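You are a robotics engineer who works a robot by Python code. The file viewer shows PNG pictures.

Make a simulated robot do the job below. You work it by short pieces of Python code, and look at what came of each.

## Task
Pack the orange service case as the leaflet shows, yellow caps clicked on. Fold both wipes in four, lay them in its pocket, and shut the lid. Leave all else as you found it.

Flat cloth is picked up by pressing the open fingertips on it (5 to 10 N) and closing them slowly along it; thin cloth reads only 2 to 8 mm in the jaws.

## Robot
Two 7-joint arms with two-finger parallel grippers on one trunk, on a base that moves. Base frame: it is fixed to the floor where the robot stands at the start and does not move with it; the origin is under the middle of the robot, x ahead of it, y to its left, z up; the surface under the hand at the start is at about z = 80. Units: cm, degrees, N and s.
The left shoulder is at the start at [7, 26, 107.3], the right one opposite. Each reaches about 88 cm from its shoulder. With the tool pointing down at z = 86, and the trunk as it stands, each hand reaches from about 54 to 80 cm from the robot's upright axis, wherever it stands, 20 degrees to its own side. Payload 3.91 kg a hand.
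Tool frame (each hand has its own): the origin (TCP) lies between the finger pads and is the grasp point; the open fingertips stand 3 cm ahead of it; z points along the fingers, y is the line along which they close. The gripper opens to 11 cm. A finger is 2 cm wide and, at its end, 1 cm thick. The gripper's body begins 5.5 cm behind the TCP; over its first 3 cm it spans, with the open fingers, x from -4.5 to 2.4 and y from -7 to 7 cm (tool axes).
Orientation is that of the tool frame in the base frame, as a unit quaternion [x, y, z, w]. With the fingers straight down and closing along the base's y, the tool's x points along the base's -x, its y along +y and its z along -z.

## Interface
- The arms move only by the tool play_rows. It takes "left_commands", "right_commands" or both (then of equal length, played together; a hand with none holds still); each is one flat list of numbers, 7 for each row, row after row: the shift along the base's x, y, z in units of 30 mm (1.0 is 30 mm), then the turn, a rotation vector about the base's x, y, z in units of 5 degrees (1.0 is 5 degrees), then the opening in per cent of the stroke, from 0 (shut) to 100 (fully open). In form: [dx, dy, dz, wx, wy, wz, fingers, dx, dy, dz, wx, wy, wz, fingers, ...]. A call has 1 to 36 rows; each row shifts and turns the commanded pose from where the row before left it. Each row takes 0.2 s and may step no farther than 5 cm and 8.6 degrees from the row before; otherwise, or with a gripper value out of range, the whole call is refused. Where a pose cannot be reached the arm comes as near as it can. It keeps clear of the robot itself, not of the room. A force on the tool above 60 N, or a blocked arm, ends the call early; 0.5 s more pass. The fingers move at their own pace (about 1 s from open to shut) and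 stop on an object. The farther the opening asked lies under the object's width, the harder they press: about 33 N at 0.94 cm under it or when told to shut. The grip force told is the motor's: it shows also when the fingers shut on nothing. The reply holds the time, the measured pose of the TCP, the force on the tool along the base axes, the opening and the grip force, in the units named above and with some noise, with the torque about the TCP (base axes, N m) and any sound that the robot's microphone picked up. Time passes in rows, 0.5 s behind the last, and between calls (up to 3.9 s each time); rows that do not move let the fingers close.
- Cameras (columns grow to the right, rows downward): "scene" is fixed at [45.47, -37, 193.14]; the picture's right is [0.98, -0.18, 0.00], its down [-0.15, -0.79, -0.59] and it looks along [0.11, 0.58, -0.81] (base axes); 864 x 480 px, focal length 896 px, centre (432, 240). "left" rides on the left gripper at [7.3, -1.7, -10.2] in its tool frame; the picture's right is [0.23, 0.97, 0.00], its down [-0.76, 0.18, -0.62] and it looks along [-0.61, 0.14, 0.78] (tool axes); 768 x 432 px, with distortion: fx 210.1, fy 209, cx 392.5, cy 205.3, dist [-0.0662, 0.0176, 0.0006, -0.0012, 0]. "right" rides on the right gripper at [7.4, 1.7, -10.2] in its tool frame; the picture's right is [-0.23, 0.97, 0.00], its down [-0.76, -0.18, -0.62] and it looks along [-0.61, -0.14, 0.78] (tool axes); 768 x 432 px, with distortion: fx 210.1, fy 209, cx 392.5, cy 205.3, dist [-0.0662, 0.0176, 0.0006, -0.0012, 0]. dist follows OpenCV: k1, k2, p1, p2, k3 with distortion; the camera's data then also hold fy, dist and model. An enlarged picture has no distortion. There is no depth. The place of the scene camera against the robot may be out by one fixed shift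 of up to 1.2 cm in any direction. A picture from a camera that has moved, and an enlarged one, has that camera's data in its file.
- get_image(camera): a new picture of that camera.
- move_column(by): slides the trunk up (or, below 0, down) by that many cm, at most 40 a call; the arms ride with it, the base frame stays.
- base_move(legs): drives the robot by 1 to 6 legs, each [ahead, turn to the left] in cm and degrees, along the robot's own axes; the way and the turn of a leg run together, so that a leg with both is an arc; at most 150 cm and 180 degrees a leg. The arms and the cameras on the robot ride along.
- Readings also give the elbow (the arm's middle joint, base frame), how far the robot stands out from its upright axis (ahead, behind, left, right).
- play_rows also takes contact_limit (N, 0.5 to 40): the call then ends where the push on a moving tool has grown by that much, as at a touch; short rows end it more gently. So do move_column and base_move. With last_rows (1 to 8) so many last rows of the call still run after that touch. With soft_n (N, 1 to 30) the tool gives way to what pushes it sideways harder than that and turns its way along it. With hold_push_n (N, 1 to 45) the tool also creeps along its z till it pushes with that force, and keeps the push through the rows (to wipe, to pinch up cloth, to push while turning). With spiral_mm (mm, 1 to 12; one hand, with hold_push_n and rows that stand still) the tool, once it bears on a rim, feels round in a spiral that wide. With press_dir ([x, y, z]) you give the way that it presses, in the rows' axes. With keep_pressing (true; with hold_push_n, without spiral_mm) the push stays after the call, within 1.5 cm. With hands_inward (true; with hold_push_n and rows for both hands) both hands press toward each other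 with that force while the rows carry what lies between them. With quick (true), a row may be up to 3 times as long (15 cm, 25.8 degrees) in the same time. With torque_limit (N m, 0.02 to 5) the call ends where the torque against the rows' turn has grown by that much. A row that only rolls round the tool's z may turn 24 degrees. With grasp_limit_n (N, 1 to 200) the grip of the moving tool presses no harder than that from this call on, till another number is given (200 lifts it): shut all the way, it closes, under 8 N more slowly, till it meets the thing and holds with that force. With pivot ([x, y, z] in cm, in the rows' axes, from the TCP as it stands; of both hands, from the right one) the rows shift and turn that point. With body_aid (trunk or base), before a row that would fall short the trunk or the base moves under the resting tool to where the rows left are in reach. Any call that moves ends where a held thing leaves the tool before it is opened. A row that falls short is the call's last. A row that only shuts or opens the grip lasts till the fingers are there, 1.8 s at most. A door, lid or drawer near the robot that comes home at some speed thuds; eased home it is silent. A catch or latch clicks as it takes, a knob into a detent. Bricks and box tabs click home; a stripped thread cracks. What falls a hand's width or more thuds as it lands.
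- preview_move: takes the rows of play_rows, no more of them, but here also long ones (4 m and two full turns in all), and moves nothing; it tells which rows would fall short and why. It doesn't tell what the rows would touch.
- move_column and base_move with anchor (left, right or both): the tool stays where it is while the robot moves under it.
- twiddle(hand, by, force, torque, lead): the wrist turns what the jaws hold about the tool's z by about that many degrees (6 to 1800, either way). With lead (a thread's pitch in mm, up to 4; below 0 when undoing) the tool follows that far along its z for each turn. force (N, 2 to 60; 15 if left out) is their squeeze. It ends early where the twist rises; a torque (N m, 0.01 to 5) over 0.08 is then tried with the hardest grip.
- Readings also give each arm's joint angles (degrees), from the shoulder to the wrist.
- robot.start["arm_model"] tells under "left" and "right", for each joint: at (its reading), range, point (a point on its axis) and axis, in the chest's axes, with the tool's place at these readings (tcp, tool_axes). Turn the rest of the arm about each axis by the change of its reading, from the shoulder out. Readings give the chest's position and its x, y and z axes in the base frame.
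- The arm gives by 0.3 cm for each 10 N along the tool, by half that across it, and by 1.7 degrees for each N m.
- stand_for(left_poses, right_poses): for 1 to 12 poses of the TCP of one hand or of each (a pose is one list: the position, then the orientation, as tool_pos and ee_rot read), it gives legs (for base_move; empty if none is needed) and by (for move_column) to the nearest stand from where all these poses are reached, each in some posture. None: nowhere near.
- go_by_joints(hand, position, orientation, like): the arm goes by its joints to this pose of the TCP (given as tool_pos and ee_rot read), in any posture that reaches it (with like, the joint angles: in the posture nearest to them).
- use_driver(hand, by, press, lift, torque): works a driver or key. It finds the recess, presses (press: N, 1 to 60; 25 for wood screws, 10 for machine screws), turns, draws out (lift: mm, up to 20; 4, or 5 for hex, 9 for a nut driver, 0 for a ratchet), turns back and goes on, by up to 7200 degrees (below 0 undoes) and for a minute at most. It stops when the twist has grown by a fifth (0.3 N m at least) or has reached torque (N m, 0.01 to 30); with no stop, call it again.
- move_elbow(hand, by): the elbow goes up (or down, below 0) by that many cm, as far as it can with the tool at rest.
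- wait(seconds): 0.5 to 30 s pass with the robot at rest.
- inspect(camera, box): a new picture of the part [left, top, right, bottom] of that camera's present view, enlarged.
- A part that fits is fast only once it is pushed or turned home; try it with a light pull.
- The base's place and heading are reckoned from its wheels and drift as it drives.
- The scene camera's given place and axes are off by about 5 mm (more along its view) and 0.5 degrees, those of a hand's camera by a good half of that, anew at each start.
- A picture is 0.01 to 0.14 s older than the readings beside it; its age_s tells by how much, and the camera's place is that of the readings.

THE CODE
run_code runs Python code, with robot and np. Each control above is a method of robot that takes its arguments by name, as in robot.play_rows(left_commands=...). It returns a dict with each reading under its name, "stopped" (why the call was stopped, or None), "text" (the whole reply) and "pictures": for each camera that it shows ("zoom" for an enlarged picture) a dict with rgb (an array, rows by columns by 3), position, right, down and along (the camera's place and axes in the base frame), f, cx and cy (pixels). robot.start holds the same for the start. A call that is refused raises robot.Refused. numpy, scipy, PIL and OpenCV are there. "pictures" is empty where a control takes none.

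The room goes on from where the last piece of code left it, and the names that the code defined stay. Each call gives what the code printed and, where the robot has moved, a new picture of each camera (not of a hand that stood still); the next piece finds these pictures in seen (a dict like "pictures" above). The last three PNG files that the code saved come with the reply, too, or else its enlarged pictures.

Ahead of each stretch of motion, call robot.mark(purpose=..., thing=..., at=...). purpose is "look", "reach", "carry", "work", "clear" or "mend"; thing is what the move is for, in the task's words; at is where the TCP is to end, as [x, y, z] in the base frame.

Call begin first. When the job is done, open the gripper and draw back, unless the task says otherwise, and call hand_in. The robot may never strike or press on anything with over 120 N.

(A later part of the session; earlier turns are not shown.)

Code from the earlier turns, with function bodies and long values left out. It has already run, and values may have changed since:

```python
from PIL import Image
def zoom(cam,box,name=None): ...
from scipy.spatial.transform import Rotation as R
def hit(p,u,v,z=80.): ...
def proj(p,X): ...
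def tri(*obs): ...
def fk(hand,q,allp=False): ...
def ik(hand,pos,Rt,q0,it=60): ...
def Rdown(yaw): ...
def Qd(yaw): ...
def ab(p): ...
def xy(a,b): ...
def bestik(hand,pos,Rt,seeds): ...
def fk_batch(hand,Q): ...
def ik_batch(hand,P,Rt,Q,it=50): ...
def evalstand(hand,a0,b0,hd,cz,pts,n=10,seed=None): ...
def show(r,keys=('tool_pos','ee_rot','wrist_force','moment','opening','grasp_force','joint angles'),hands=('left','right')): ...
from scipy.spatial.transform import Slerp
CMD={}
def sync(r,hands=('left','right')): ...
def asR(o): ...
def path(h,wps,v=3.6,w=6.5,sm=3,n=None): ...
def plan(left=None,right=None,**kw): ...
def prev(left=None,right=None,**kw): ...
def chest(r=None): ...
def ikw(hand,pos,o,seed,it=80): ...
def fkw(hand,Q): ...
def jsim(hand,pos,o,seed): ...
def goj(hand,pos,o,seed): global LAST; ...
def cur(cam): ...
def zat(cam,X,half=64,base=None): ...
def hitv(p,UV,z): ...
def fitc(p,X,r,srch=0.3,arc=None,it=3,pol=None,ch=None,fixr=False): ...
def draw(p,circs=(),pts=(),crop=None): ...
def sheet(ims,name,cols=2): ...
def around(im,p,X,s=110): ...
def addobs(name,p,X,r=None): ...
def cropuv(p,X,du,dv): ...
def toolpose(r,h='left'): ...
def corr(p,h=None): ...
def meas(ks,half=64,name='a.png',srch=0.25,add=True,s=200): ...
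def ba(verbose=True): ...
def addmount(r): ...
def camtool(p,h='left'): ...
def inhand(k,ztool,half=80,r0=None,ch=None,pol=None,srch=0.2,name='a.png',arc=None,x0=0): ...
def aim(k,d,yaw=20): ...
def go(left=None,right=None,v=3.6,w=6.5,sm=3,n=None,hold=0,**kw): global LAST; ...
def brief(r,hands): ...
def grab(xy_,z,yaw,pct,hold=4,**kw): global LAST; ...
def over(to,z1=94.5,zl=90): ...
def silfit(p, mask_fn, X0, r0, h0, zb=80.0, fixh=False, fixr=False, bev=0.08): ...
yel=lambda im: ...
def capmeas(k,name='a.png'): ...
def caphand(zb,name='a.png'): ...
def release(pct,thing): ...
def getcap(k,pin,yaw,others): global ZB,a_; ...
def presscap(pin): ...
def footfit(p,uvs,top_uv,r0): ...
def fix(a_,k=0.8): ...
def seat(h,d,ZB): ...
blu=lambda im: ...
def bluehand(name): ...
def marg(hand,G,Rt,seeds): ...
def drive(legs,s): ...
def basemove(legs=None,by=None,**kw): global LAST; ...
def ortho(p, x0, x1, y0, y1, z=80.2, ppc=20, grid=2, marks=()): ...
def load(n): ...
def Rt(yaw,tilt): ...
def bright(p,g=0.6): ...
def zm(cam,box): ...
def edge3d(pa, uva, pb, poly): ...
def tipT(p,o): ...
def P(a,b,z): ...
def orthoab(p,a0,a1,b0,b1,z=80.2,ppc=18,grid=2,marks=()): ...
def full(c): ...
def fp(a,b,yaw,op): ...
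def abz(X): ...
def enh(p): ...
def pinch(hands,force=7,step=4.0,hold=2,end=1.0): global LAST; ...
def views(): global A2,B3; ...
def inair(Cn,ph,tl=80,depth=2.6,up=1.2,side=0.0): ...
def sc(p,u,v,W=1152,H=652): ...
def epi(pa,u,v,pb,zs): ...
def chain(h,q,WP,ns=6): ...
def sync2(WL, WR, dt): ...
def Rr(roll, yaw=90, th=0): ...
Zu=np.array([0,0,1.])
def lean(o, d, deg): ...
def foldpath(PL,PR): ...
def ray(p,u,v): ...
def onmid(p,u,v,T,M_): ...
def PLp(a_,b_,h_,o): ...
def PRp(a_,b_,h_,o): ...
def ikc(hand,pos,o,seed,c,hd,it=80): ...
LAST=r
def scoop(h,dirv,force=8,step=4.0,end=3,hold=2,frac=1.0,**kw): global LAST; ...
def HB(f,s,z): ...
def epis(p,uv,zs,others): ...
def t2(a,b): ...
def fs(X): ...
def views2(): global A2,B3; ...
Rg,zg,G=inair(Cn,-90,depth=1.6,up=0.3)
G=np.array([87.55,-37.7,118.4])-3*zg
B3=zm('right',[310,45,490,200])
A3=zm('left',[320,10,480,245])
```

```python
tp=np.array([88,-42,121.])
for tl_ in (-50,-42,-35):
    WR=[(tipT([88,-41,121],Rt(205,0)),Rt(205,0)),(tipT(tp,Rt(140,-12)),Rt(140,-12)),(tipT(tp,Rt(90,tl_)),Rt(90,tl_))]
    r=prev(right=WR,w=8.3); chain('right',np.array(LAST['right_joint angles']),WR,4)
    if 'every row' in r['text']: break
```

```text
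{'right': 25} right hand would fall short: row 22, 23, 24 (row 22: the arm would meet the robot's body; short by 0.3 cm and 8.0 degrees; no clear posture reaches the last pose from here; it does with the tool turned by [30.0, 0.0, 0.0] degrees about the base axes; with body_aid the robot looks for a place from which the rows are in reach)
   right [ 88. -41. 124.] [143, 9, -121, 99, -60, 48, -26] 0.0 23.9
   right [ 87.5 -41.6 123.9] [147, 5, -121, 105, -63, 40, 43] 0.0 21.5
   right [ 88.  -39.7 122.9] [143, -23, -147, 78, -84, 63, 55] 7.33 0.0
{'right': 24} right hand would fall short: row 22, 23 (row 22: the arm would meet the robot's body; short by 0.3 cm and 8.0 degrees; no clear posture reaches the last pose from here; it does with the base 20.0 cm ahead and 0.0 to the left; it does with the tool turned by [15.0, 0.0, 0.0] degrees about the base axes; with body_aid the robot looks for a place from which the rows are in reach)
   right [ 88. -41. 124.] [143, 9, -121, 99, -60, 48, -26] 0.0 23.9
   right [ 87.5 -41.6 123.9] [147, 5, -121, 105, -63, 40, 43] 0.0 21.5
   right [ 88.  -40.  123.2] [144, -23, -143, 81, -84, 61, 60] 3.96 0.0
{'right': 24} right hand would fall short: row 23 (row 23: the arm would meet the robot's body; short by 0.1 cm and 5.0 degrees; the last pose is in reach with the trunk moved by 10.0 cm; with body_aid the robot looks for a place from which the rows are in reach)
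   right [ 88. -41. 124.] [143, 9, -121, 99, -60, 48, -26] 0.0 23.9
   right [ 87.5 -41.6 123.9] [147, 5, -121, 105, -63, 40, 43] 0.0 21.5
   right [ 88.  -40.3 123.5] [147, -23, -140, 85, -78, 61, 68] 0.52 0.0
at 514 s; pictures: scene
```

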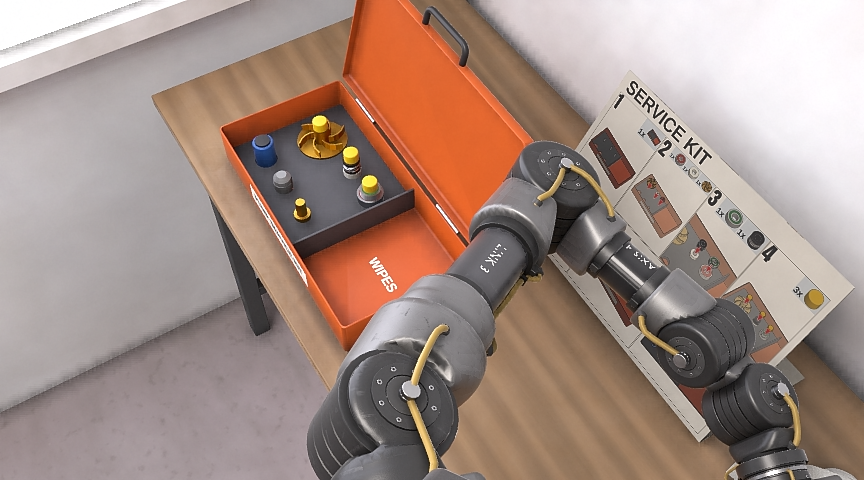

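```python
def chainq(h,q,WP,ns=4):
    p0,R0=CMD[h][0],CMD[h][1]; worst=0; mm=99
    for p,o in WP:
        o=asR(o); sl=Slerp([0,1],R.concatenate([R0,o]))
        for s in np.linspace(0,1,ns+1)[1:]:
            q,e,m=ikw(h,p0+(np.array(p)-p0)*s,sl(s),q,it=40); worst=max(worst,e); mm=min(mm,m)
        p0,R0=np.array(p,float),o
    return q,worst,mm
qR=np.array(LAST['right_joint angles']); qL=np.array(LAST['left_joint angles'])
for x,y,z,yw in ((88,-52,118,90),(88,-48,118,110),(92,-46,118,130),(94,-42,119,150),(90,-46,118,120)):
    tp=np.array([x,y,z],float); o=Rt(yw,-45)
    WR=[(tipT([88,-41,121],Rt(205,0)),Rt(205,0)),(tipT(tp,o),o)]
    q,e,m=chainq('right',qR,WR)
    c=tp+8*np.array([np.cos(np.radians(yw)),np.sin(np.radians(yw)),0])-18*Zu
    Rg_,zg_,G_=inair(c,yw-180); q2,e2,m2=chainq('left',qL,[(G_-8*zg_,Rg_),(G_,Rg_)])
    print((x,y,z,yw),np.round(q).astype(int).tolist(),round(e,2),round(m,1),'|',np.round(q2).astype(int).tolist(),round(e2,2),round(m2,1))
```

```text
(88, -52, 118, 90) [142, -17, -142, 99, -79, 47, 74] 0.0 5.4 | [63, 21, -85, 101, -14, 6, 63] 0.0 29.6
(88, -48, 118, 110) [147, -17, -132, 108, -74, 36, 72] 0.0 6.4 | [53, 27, -83, 119, -3, -25, 58] 0.0 13.7
(92, -46, 118, 130) [146, -13, -129, 111, -72, 21, 61] 0.0 10.0 | [40, 20, -78, 123, 15, -47, 37] 0.0 6.7
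(94, -42, 119, 150) [146, -9, -125, 113, -69, 10, 48] 0.0 13.9 | [16, 0, -65, 125, 51, -51, -21] 0.0 2.6
(90, -46, 118, 120) [146, -16, -130, 108, -74, 30, 66] 0.0 6.6 | [49, 26, -82, 123, 4, -36, 51] 0.0 8.6
at 514 s; pictures: none, as the robot has not moved
```

```python
tp=np.array([88,-50,118.5]); o=Rt(100,-45)
WR=[(tipT([88,-43,121],Rt(205,0)),Rt(205,0)),(tipT([88,-47,120],Rt(145,-15)),Rt(145,-15)),(tipT(tp,o),o)]
WL=[((86,-24,104),Rt(-87,80),22),((86,-26,103.5),Rt(-84,80),22),((85,-28,103),Rt(-80,80),22)]
WL2,WR2=sync2(WL,WR,[7,7.6,6.6])
r=prev(left=WL2,right=WR2,w=8.3)
if 'every row' in r['text']:
    robot.mark(purpose="mend",thing="pink wipe",at=[float(x) for x in WR[-1][0]])
    r=go(left=WL2,right=WR2,w=8.3,hold=3)
```

```text
{'left': 24, 'right': 24} every row is in reach
left pos [84.98, -27.98, 103.06] yaw -80.3 z [0.166, -0.97, -0.175] F [0.2, -0.3, -0.2] M [-0.02, 0.01, -0.03] open 2.31 grip 0.1 q [61, 47, -86, 122, -7, 1, 63]
right pos [87.49, -47.88, 120.48] yaw 100.2 z [0.127, -0.697, -0.706] F [1.0, -0.9, -1.0] M [0.03, 0.09, -0.04] open 0.17 grip 33.0 q [143, -15, -134, 103, -81, 40, 72]
t 519.2 []
at 519 s; pictures: scene, right, left
```

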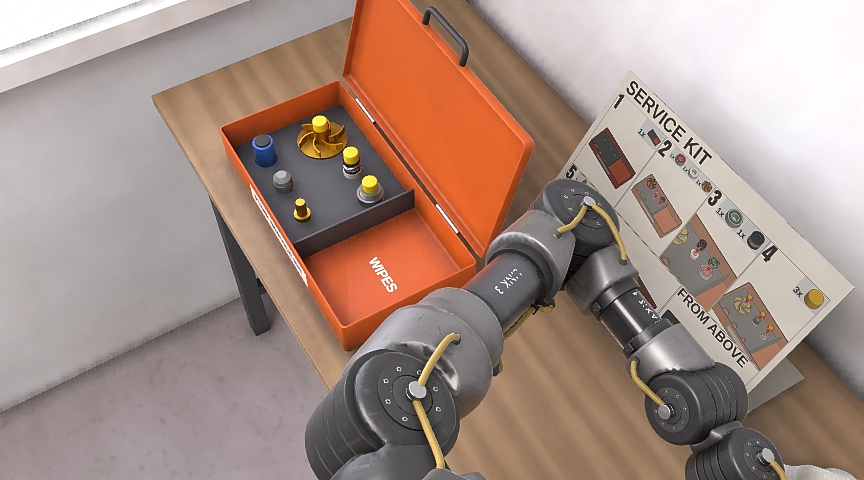

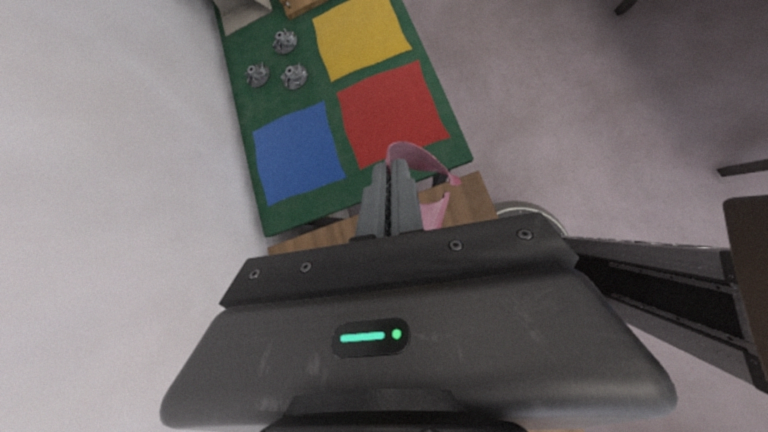

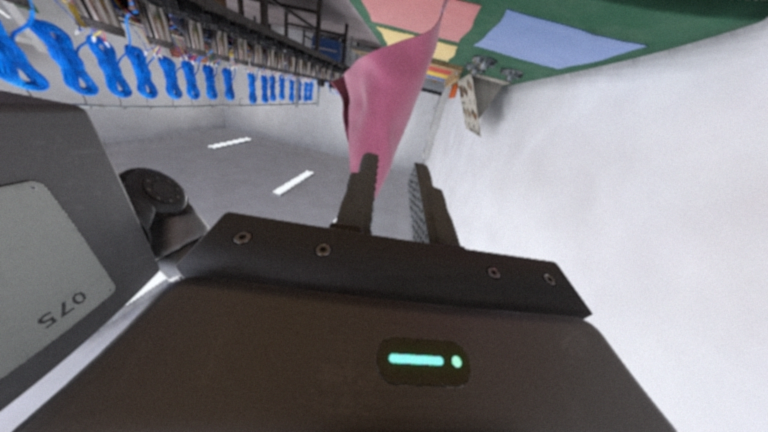

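```python
B3=zm('right',[280,130,520,260]); A3=zm('left',[320,10,480,245])
bright(A3,0.55).resize((1152,652),Image.BICUBIC).save('a.png'); bright(B3,0.6).resize((1152,652),Image.BICUBIC).save('b.png')
```

```text
at 521 s; pictures: a.png, b.png
```

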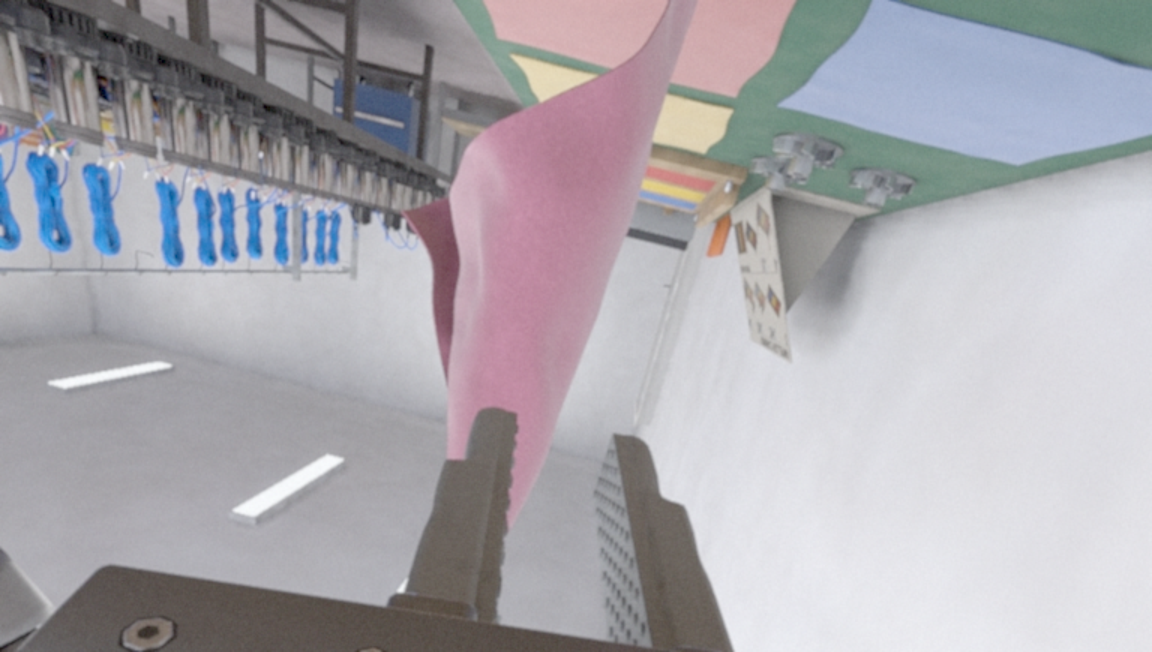

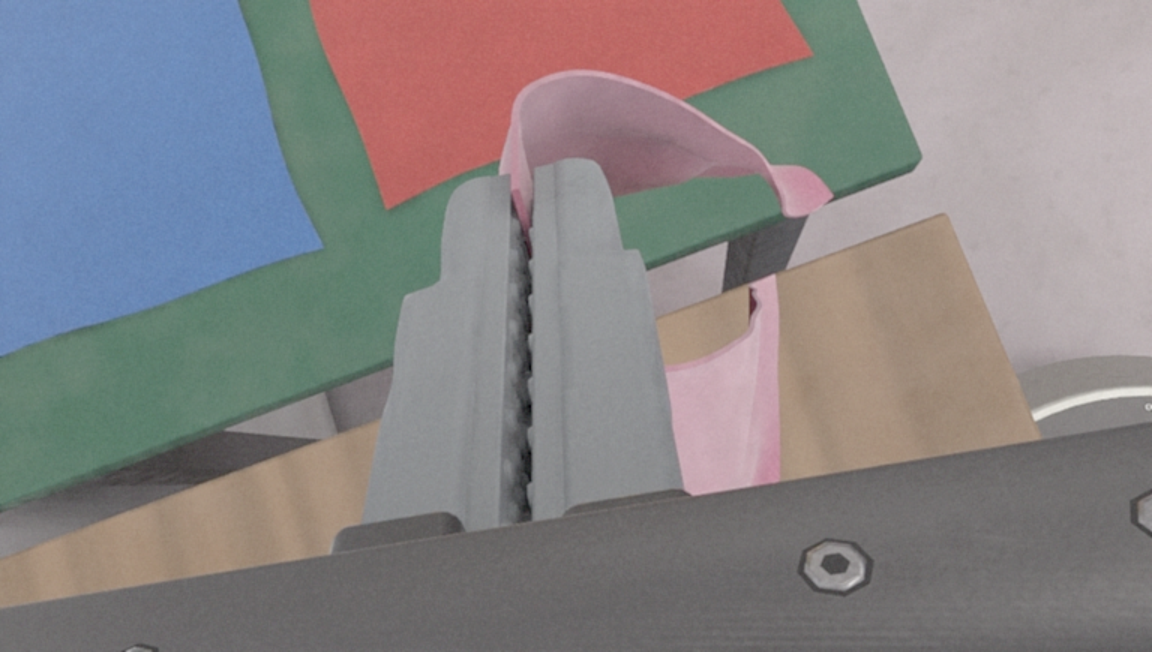

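```python
WR=[(tipT([88,-47,120],Rt(145,-15)),Rt(145,-15)),(tipT([88,-44,121],Rt(205,0)),Rt(205,0)),(tipT([88,-42,121],Rt(272,0)),Rt(272,0))]
WL=[((86,-27,102),Rt(-84,80),22),((87,-26,101),Rt(-87,80),22),((88,-25,101),Rt(-90,80),22)]
WL2,WR2=sync2(WL,WR,[6.6,7.6,8.2])
r=prev(left=WL2,right=WR2,w=8.3)
if 'every row' in r['text']:
    robot.mark(purpose="mend",thing="pink wipe",at=[float(x) for x in WR[-1][0]])
    r=go(left=WL2,right=WR2,w=8.3,hold=3)
```

```text
{'left': 25, 'right': 25} every row is in reach
left pos [88.04, -24.99, 100.95] yaw -90.3 z [-0.005, -0.985, -0.17] F [0.3, -0.6, -0.3] M [-0.03, 0.02, -0.05] open 2.31 grip 0.0 q [64, 46, -87, 109, -12, 24, 61]
right pos [87.93, -41.98, 123.81] yaw -88.2 z [-0.004, 0.001, -1.0] F [0.2, -0.6, -0.6] M [0.08, 0.03, -0.04] open 0.17 grip 32.9 q [146, 8, -127, 102, -52, 50, -90]
t 531.3 []
at 532 s; pictures: scene, right, left
```

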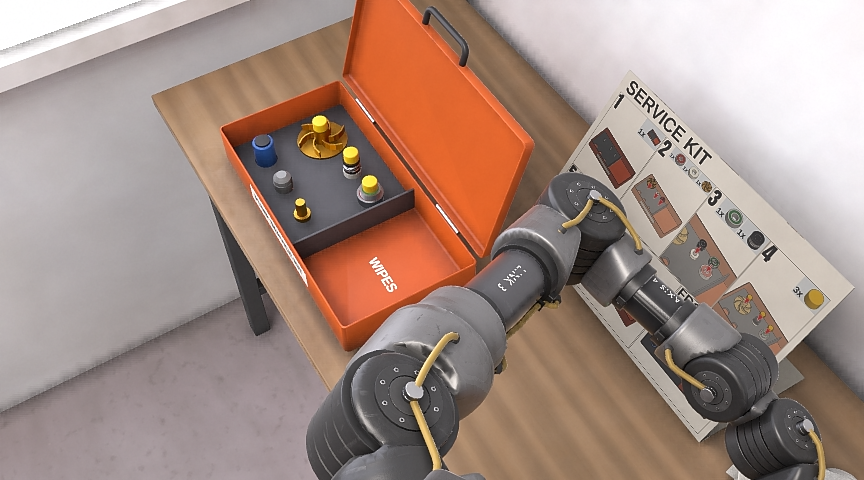

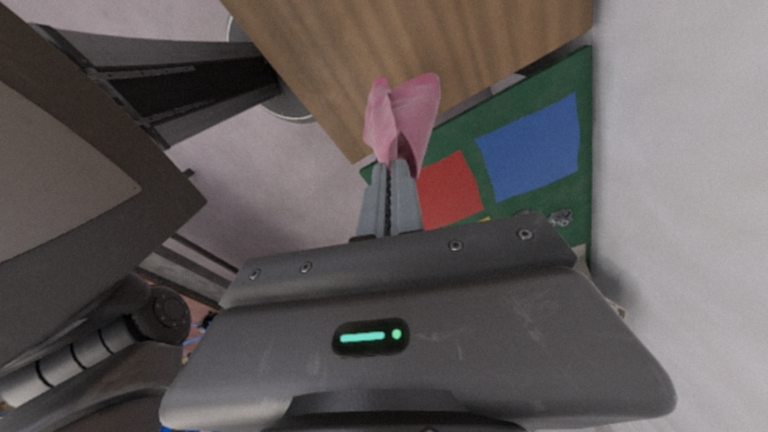

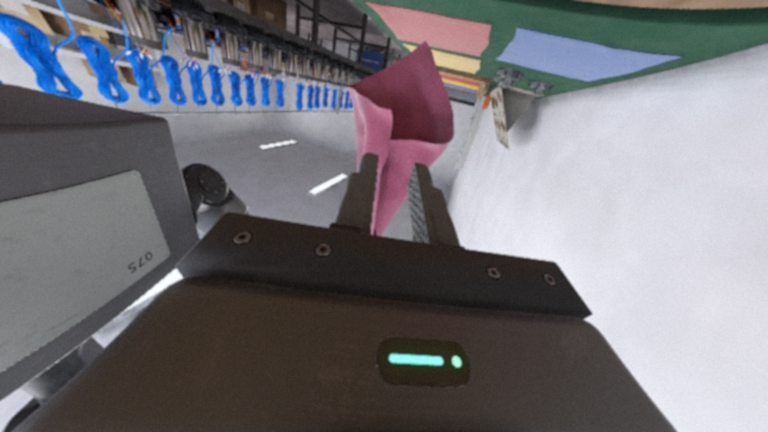

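```python
B3=zm('right',[310,45,490,200]); A3=zm('left',[320,10,480,245])
bright(A3,0.55).resize((1152,652),Image.BICUBIC).save('a.png'); bright(B3,0.6).resize((1152,652),Image.BICUBIC).save('b.png')
```

```text
at 533 s; pictures: a.png, b.png
```

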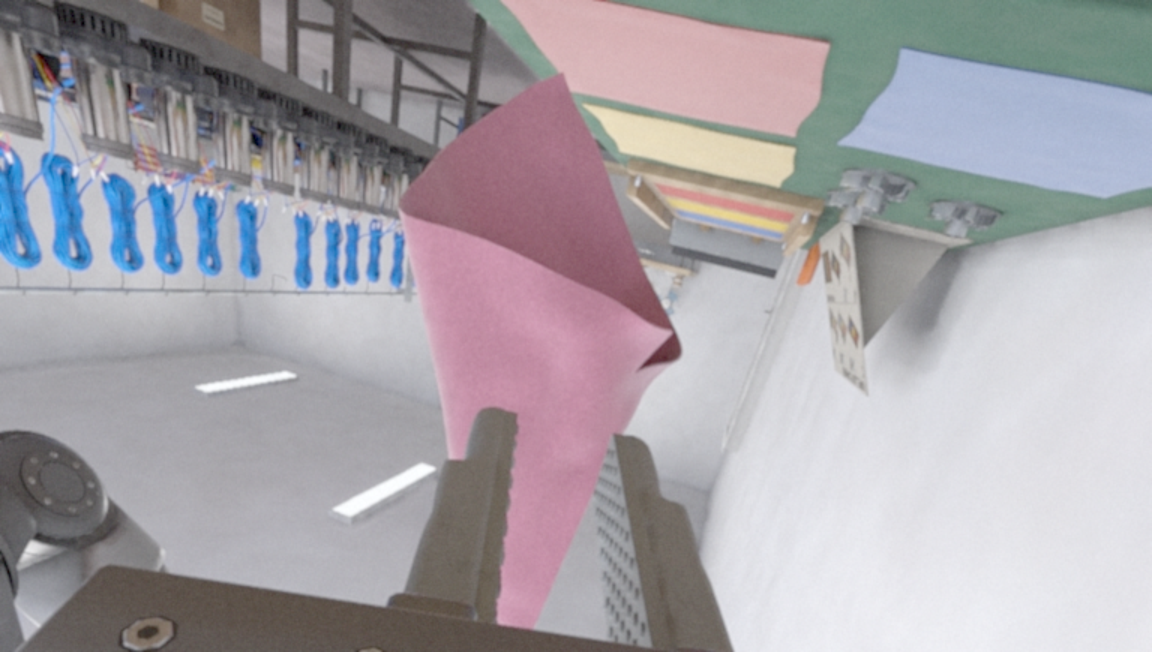

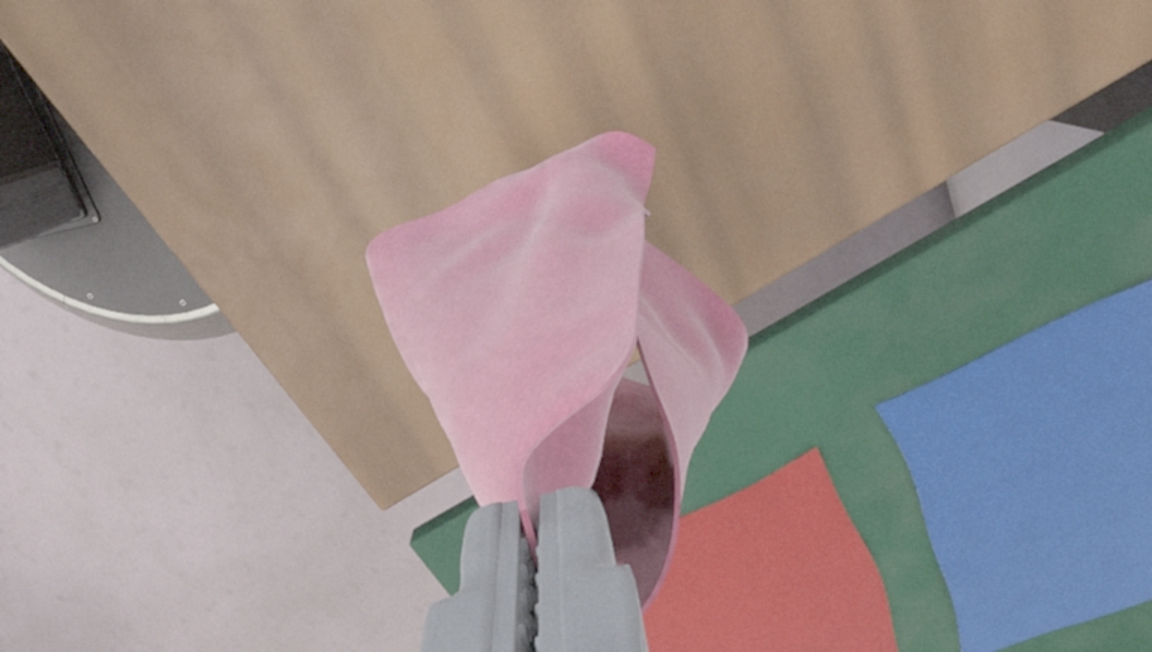

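```python
B4=zm('right',[310,45,490,200]); A4=zm('left',[370,80,460,170])
print(np.abs(B4['rgb'].astype(int)-B3['rgb']).mean())
bright(A4,0.55).resize((1152,652),Image.BICUBIC).save('a.png'); bright(B4,0.6).resize((1152,652),Image.BICUBIC).save('b.png')
print(tri(sc(B3,653,150),sc(A3,673,330)),tri(sc(B3,368,250),sc(A3,402,210)),tri(sc(B3,610,132),sc(A3,630,305)),tri(sc(B3,747,340),sc(A3,682,355)),tri(sc(B3,645,212),sc(A3,638,370)))
```

```text
5.788067728288634
(array([ 92.87, -39.22,  97.52]), [0.24004608750958123, 0.24004608750957734]) (array([ 80.82, -40.83,  95.68]), [0.20801483717903904, 0.20801483717907251]) (array([ 91.02, -38.49,  96.95]), [0.14114486366881743, 0.14114486366878662]) (array([ 95.7 , -46.34,  99.19]), [0.20007598345712482, 0.20007598345710031]) (array([ 92.2 , -40.82,  99.69]), [0.26728805206424594, 0.26728805206423845])
at 536 s; pictures: a.png, b.png
```

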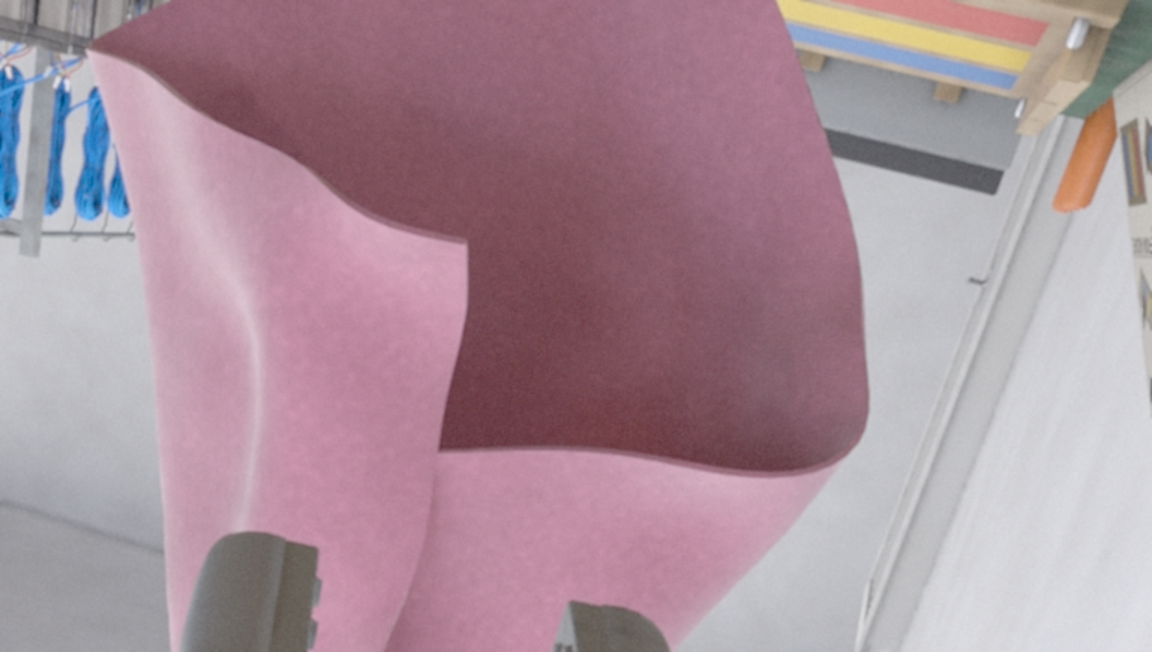

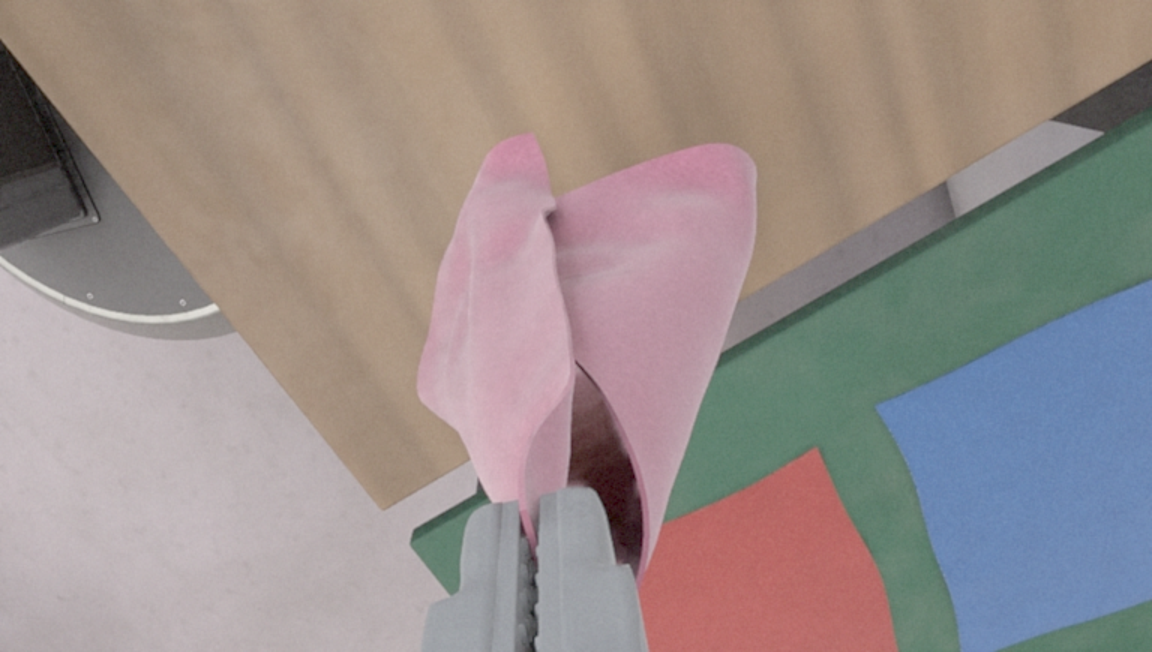

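```python
B5=zm('right',[310,45,490,200]); A5=zm('left',[370,80,460,170])
print(np.abs(B5['rgb'].astype(int)-B4['rgb']).mean(),np.abs(A5['rgb'].astype(int)-A4['rgb']).mean())
bright(A5,0.55).resize((1152,652),Image.BICUBIC).save('a.png'); bright(B5,0.6).resize((1152,652),Image.BICUBIC).save('b.png')
print(tri(sc(B4,533,134),sc(A4,467,242)),tri(sc(B4,487,155),sc(A4,370,212)),tri(sc(B4,418,385),sc(A4,88,50)),tri(sc(B4,553,205),sc(A4,440,450)),tri(sc(B4,745,155),sc(A4,860,440)))
```

```text
5.324404334291188 2.826327027458493
(array([ 88.4 , -37.94,  97.12]), [0.09911540780807097, 0.09911540780807951]) (array([ 86.72, -38.27,  97.08]), [0.2750311046060867, 0.2750311046060568]) (array([ 81.19, -46.63,  95.94]), [0.08069088194394967, 0.08069088194394942]) (array([ 88.83, -39.84, 100.55]), [0.1534755669710273, 0.15347556697103062]) (array([ 95.95, -39.85,  98.79]), [0.17207991561126465, 0.17207991561127733])
at 536 s; pictures: a.png, b.png
```

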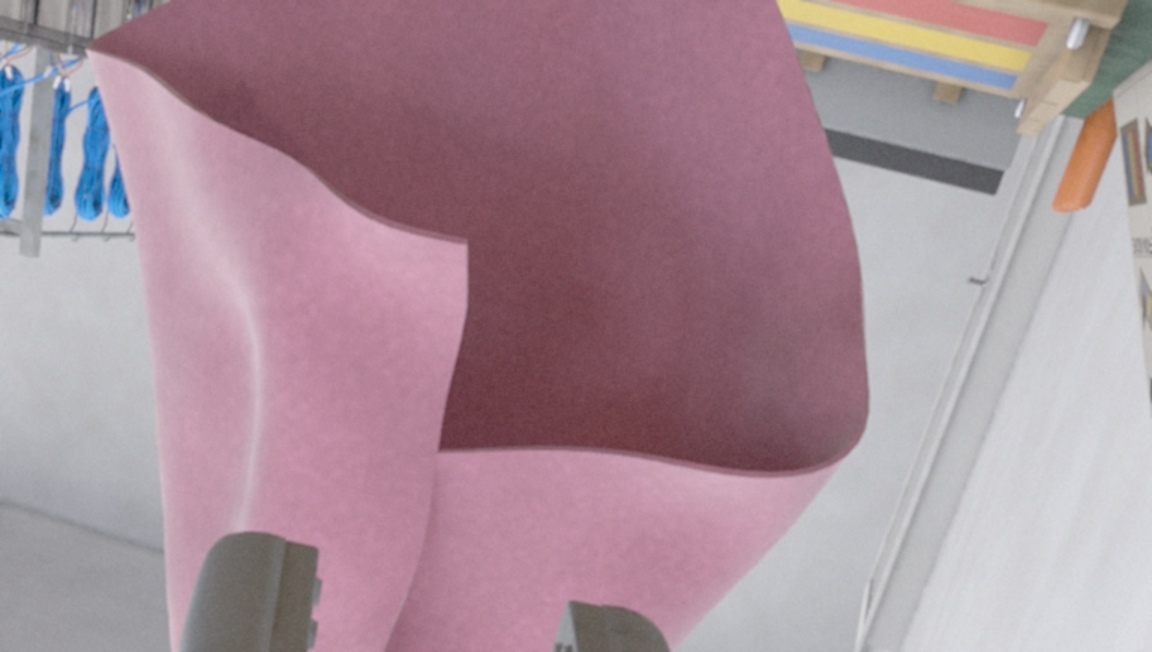

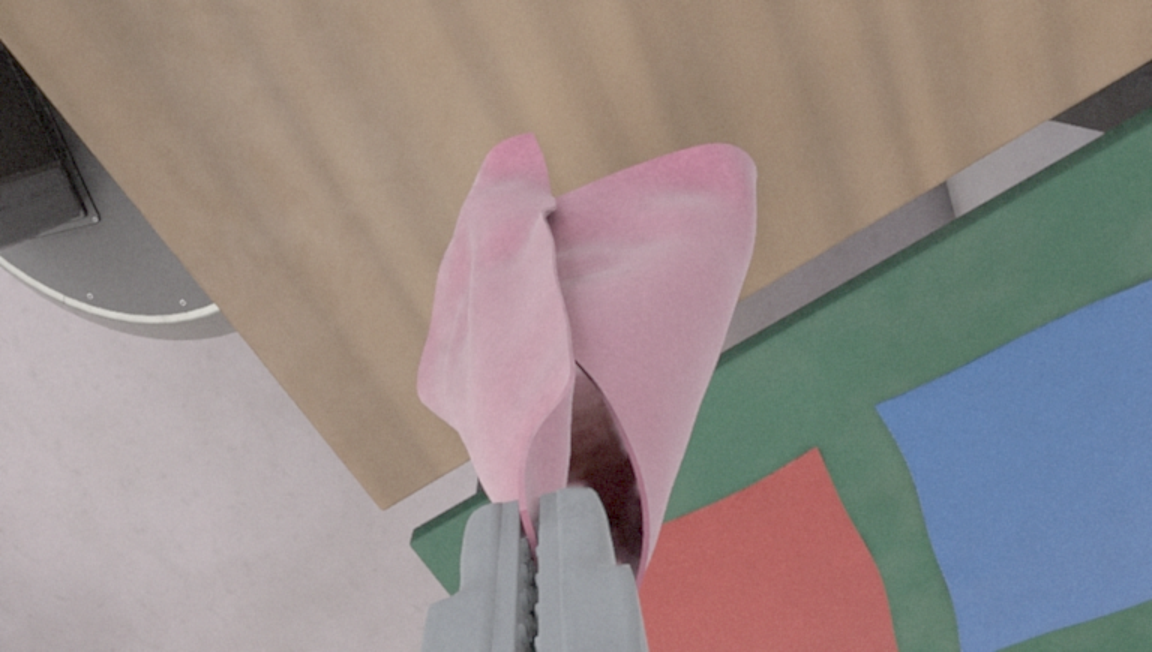

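```python
Cn=np.array([88.4,-37.94,97.12])
Rg,zg,G=inair(Cn,-113,tl=84,depth=2.1,up=0.9,side=0.8)
WL=[(G-5*zg,Rg,36,3.0),(G,Rg,36,1.4)]
r=prev(left=WL)
if 'every row' in r['text']:
    robot.mark(purpose="mend",thing="pink wipe",at=[float(x) for x in G])
    r=go(left=WL,sm=2)
    B5=zm('right',[330,20,490,160]); A5=zm('left',[330,90,470,220])
    bright(A5,0.55).resize((1152,652),Image.BICUBIC).save('a.png'); bright(B5,0.6).resize((1152,652),Image.BICUBIC).save('b.png')
```

```text
{'left': 10} every row is in reach
left pos [88.01, -36.81, 98.38] yaw -113.1 z [-0.39, -0.914, -0.108] F [0.2, -0.1, -0.2] M [-0.03, 0.03, -0.04] open 3.8 grip 0.1 q [68, 22, -93, 84, -18, 46, 54]
t 537.8 []
at 538 s; pictures: scene, left, a.png, b.png
```

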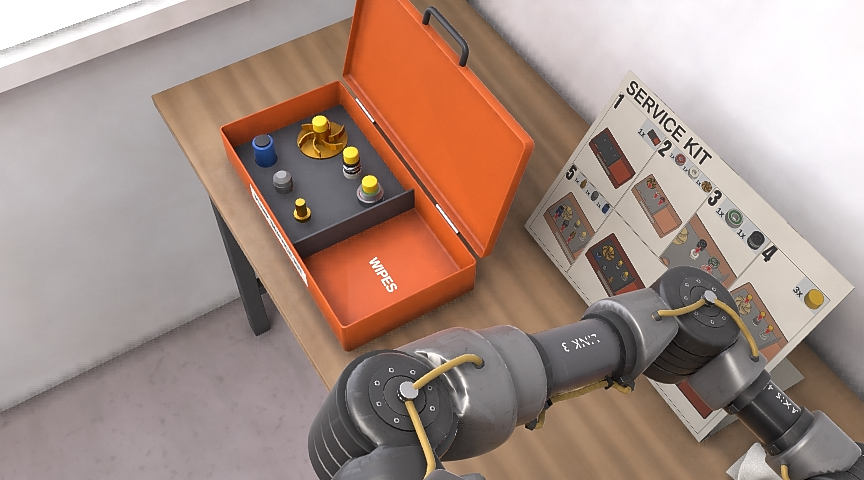

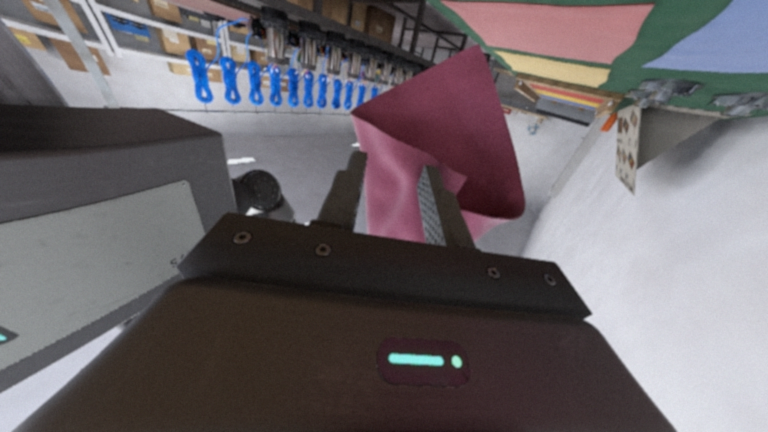

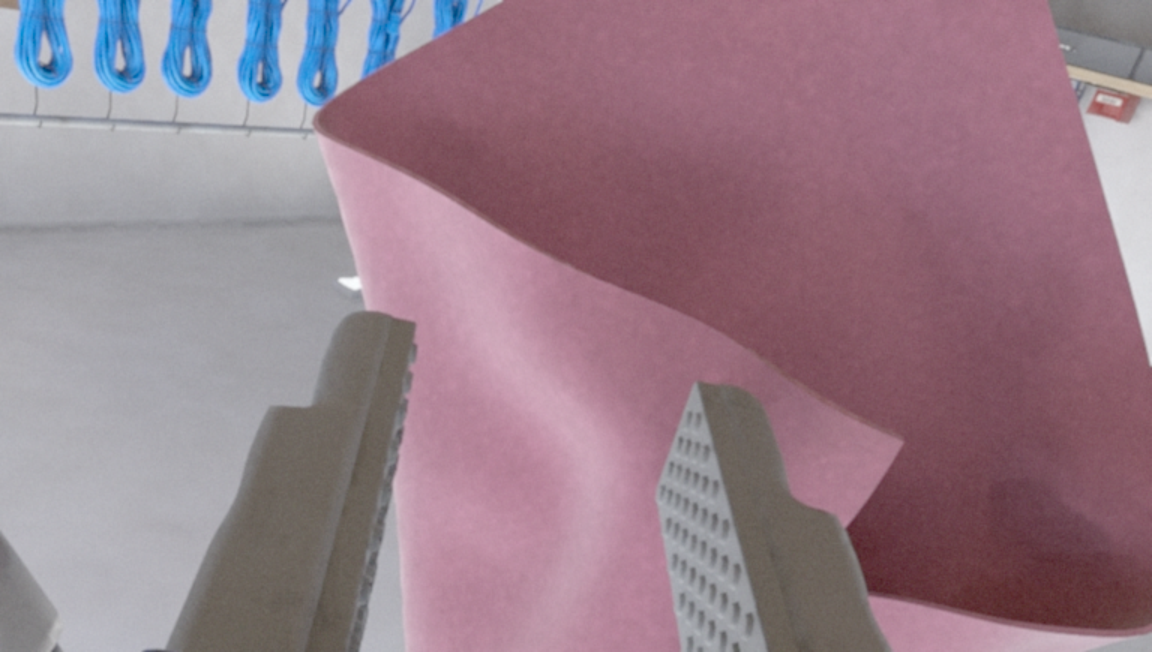

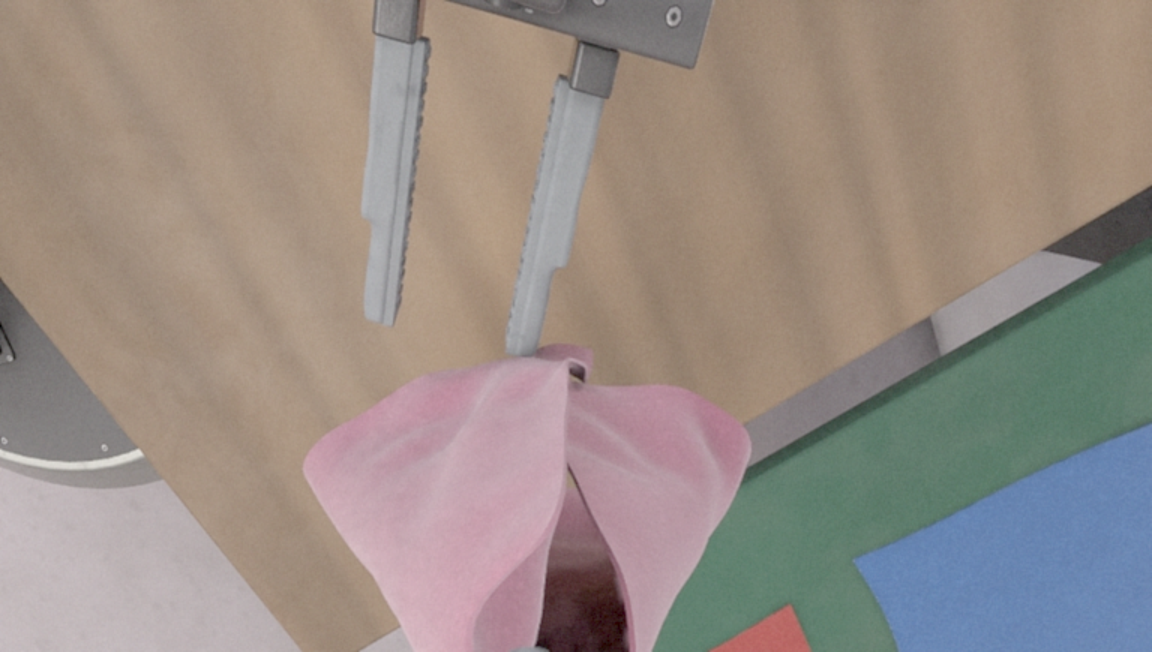

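```python
T=np.array(LAST['left_tool_pos']); M=R.from_quat(LAST['left_ee_rot']).as_matrix()
K=tri(sc(B5,590,350),sc(A5,903,440)); print(K,(K[0]-T)@M)
for sy in (-1,1): 
    X=T+M@np.array([0,sy*2.4,3]); print(X,proj(B5,X)*1.5)
print((Cn-T)@M,(np.array([88.83,-39.84,100.55])-T)@M,(np.array([86.72,-38.27,97.08])-T)@M)
print(proj(B5,Cn)*1.5)
B6=zm('right',[330,20,490,160]); bright(B6,0.6).resize((1152,652),Image.BICUBIC).save('b.png')
```

```text
(array([ 91.72, -41.26,  97.13]), [0.1207702095946871, 0.1207702095947043]) [0.95 5.16 2.76]
[ 84.63 -38.61  98.06] [383.81 314.6 ]
[ 89.05 -40.49  98.05] [518.08 346.74]
[1.16 0.8  1.02] [-2.43  1.94  2.22] [ 1.09 -0.61  1.98]
[486.15 264.23]
at 540 s; pictures: b.png
```

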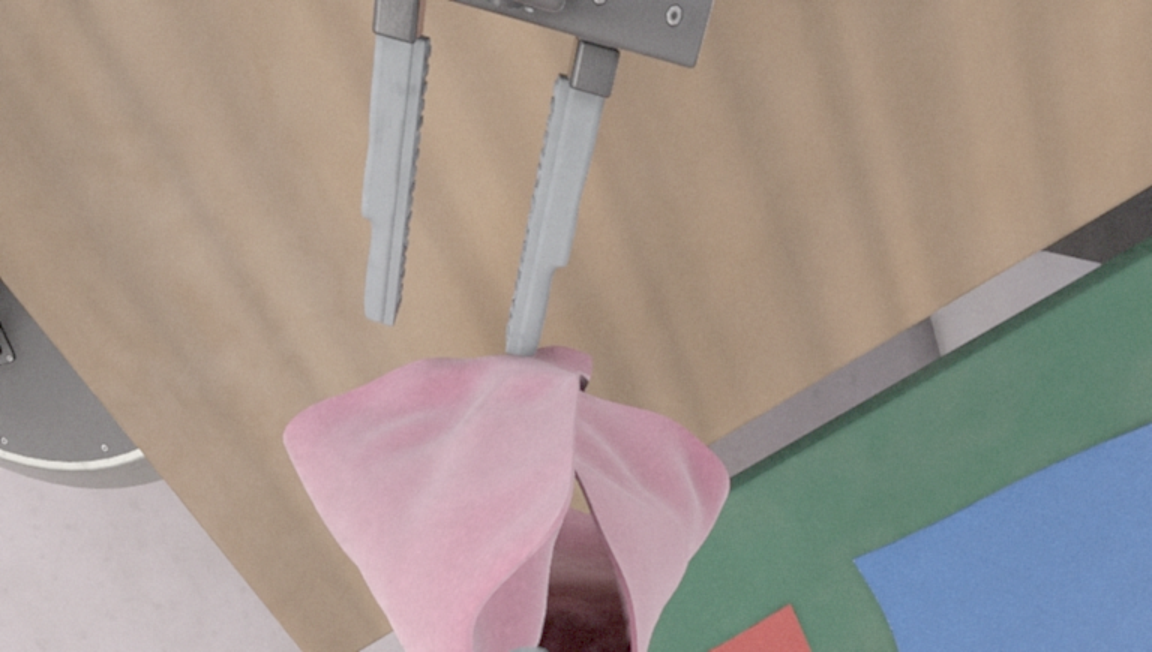

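```python
robot.mark(purpose="mend",thing="pink wipe",at=[89,-31,99])
Rg=Rt(-105,84)
r=go(left=[((90,-30.5,99),Rg,36)],right=[(None,308)],w=2.6,v=1.5,sm=6)
def pinkmask(p):
    a=p['rgb'].astype(float); return (a[...,0]>a[...,1]*1.22)&(a[...,2]>a[...,1]*1.03)
ims=[]
for k in range(6):
    p=zm('right',[310,45,490,200]); ims.append(bright(p,0.6).resize((576,326)))
    if k<5: rr=robot.wait(seconds=0.7)
sheet(ims,'a.png',3); print(rr['clock'])
```

```text
left pos [90.02, -30.44, 99.02] yaw -105.3 z [-0.262, -0.959, -0.11] F [0.3, -0.3, -0.2] M [-0.03, 0.03, -0.05] open 3.8 grip 0.1 q [66, 32, -90, 89, -17, 43, 55]
right pos [87.87, -41.95, 123.8] yaw -52.3 z [-0.003, 0.004, -1.0] F [0.1, -0.4, -0.6] M [0.06, 0.03, -0.03] open 0.17 grip 33.1 q [146, 8, -127, 102, -52, 49, -126]
t 544.0 []
549.5
at 549 s; pictures: scene, right, left, a.png
```

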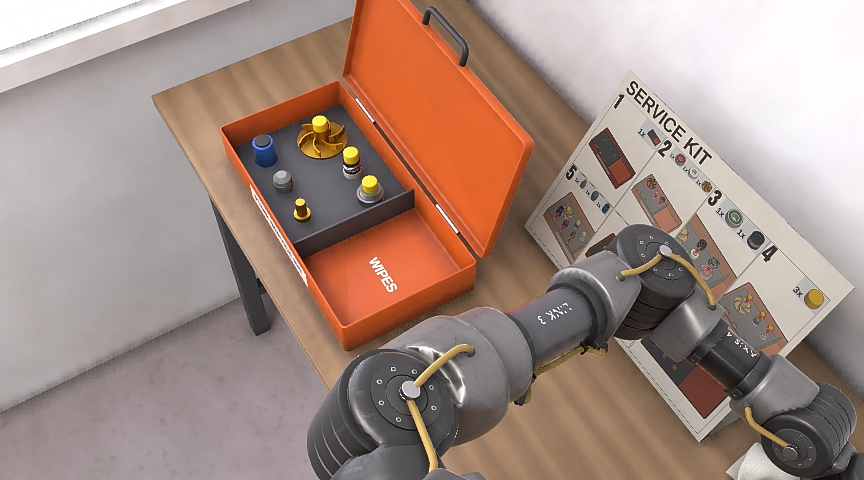

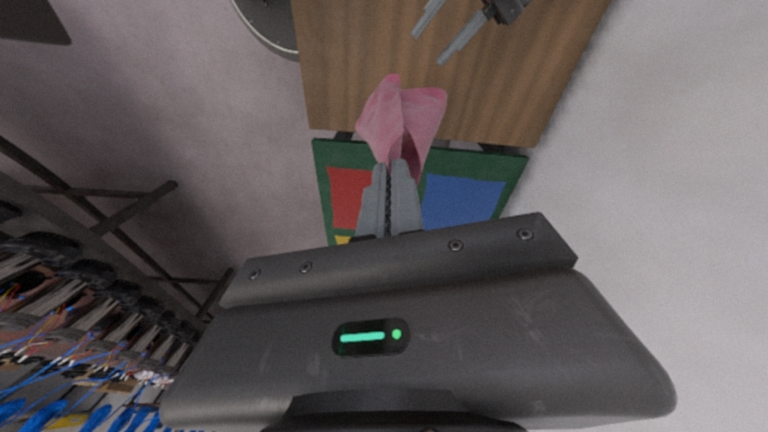

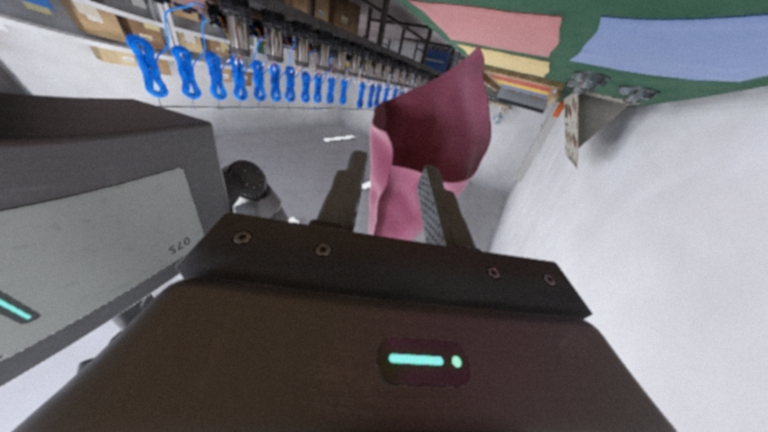

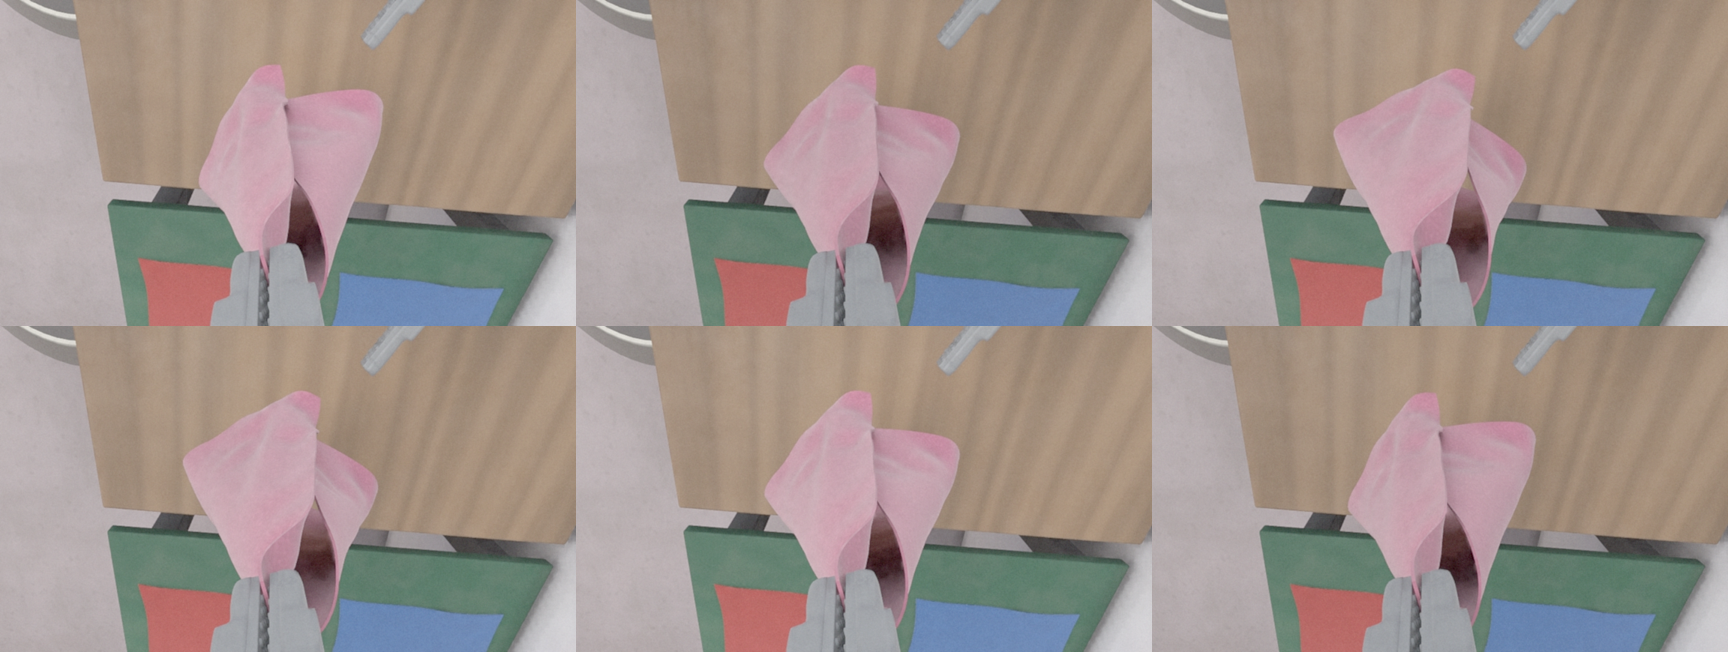

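```python
for uv in ((280,65),(298,68),(322,78),(320,73),(294,68),(283,69)):
    print(np.round(hit(*sc(p,uv[0]*2,uv[1]*2),97.2),2), np.round(hit(*sc(p,(uv[0]-22)*2,(uv[1]+3)*2),97.1),2))
for uv in ((200,180),(188,162),(182,133)): print(np.round(hit(*sc(p,uv[0]*2,uv[1]*2),95.8),2))
```

```text
[ 86.76 -37.84  97.2 ] [ 85.34 -38.71  97.1 ]
[ 88.07 -37.44  97.2 ] [ 86.65 -38.32  97.1 ]
[ 90.02 -37.25  97.2 ] [ 88.6  -38.14  97.1 ]
[ 89.72 -37.03  97.2 ] [ 88.31 -37.91  97.1 ]
[ 87.79 -37.57  97.2 ] [ 86.38 -38.44  97.1 ]
[ 87.07 -37.97  97.2 ] [ 85.65 -38.85  97.1 ]
[ 84.04 -48.92  95.8 ]
[ 82.57 -47.87  95.8 ]
[ 81.38 -45.81  95.8 ]
at 549 s; pictures: none, as the robot has not moved
```

```python
Cn=np.array([88.4,-37.5,97.15])
Rg,zg,G=inair(Cn,-113,tl=86,depth=2.3,up=0.7,side=0.5)
robot.mark(purpose="mend",thing="pink wipe",at=[float(x) for x in G])
r=go(left=[(G-4.3*zg,Rg,60,1.0),(G,Rg,60,1.4)],sm=2)
B5=zm('right',[330,20,490,160]); A5=zm('left',[330,90,470,220])
bright(A5,0.55).resize((1152,652),Image.BICUBIC).save('a.png'); bright(B5,0.6).resize((1152,652),Image.BICUBIC).save('b.png')
```

```text
left pos [88.2, -36.64, 98.1] yaw -112.9 z [-0.388, -0.919, -0.071] F [0.3, -0.2, -0.3] M [-0.04, 0.04, -0.05] open 6.6 grip 0.1 q [66, 22, -91, 82, -18, 48, 53]
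t 551.2 []
at 552 s; pictures: scene, left, a.png, b.png
```

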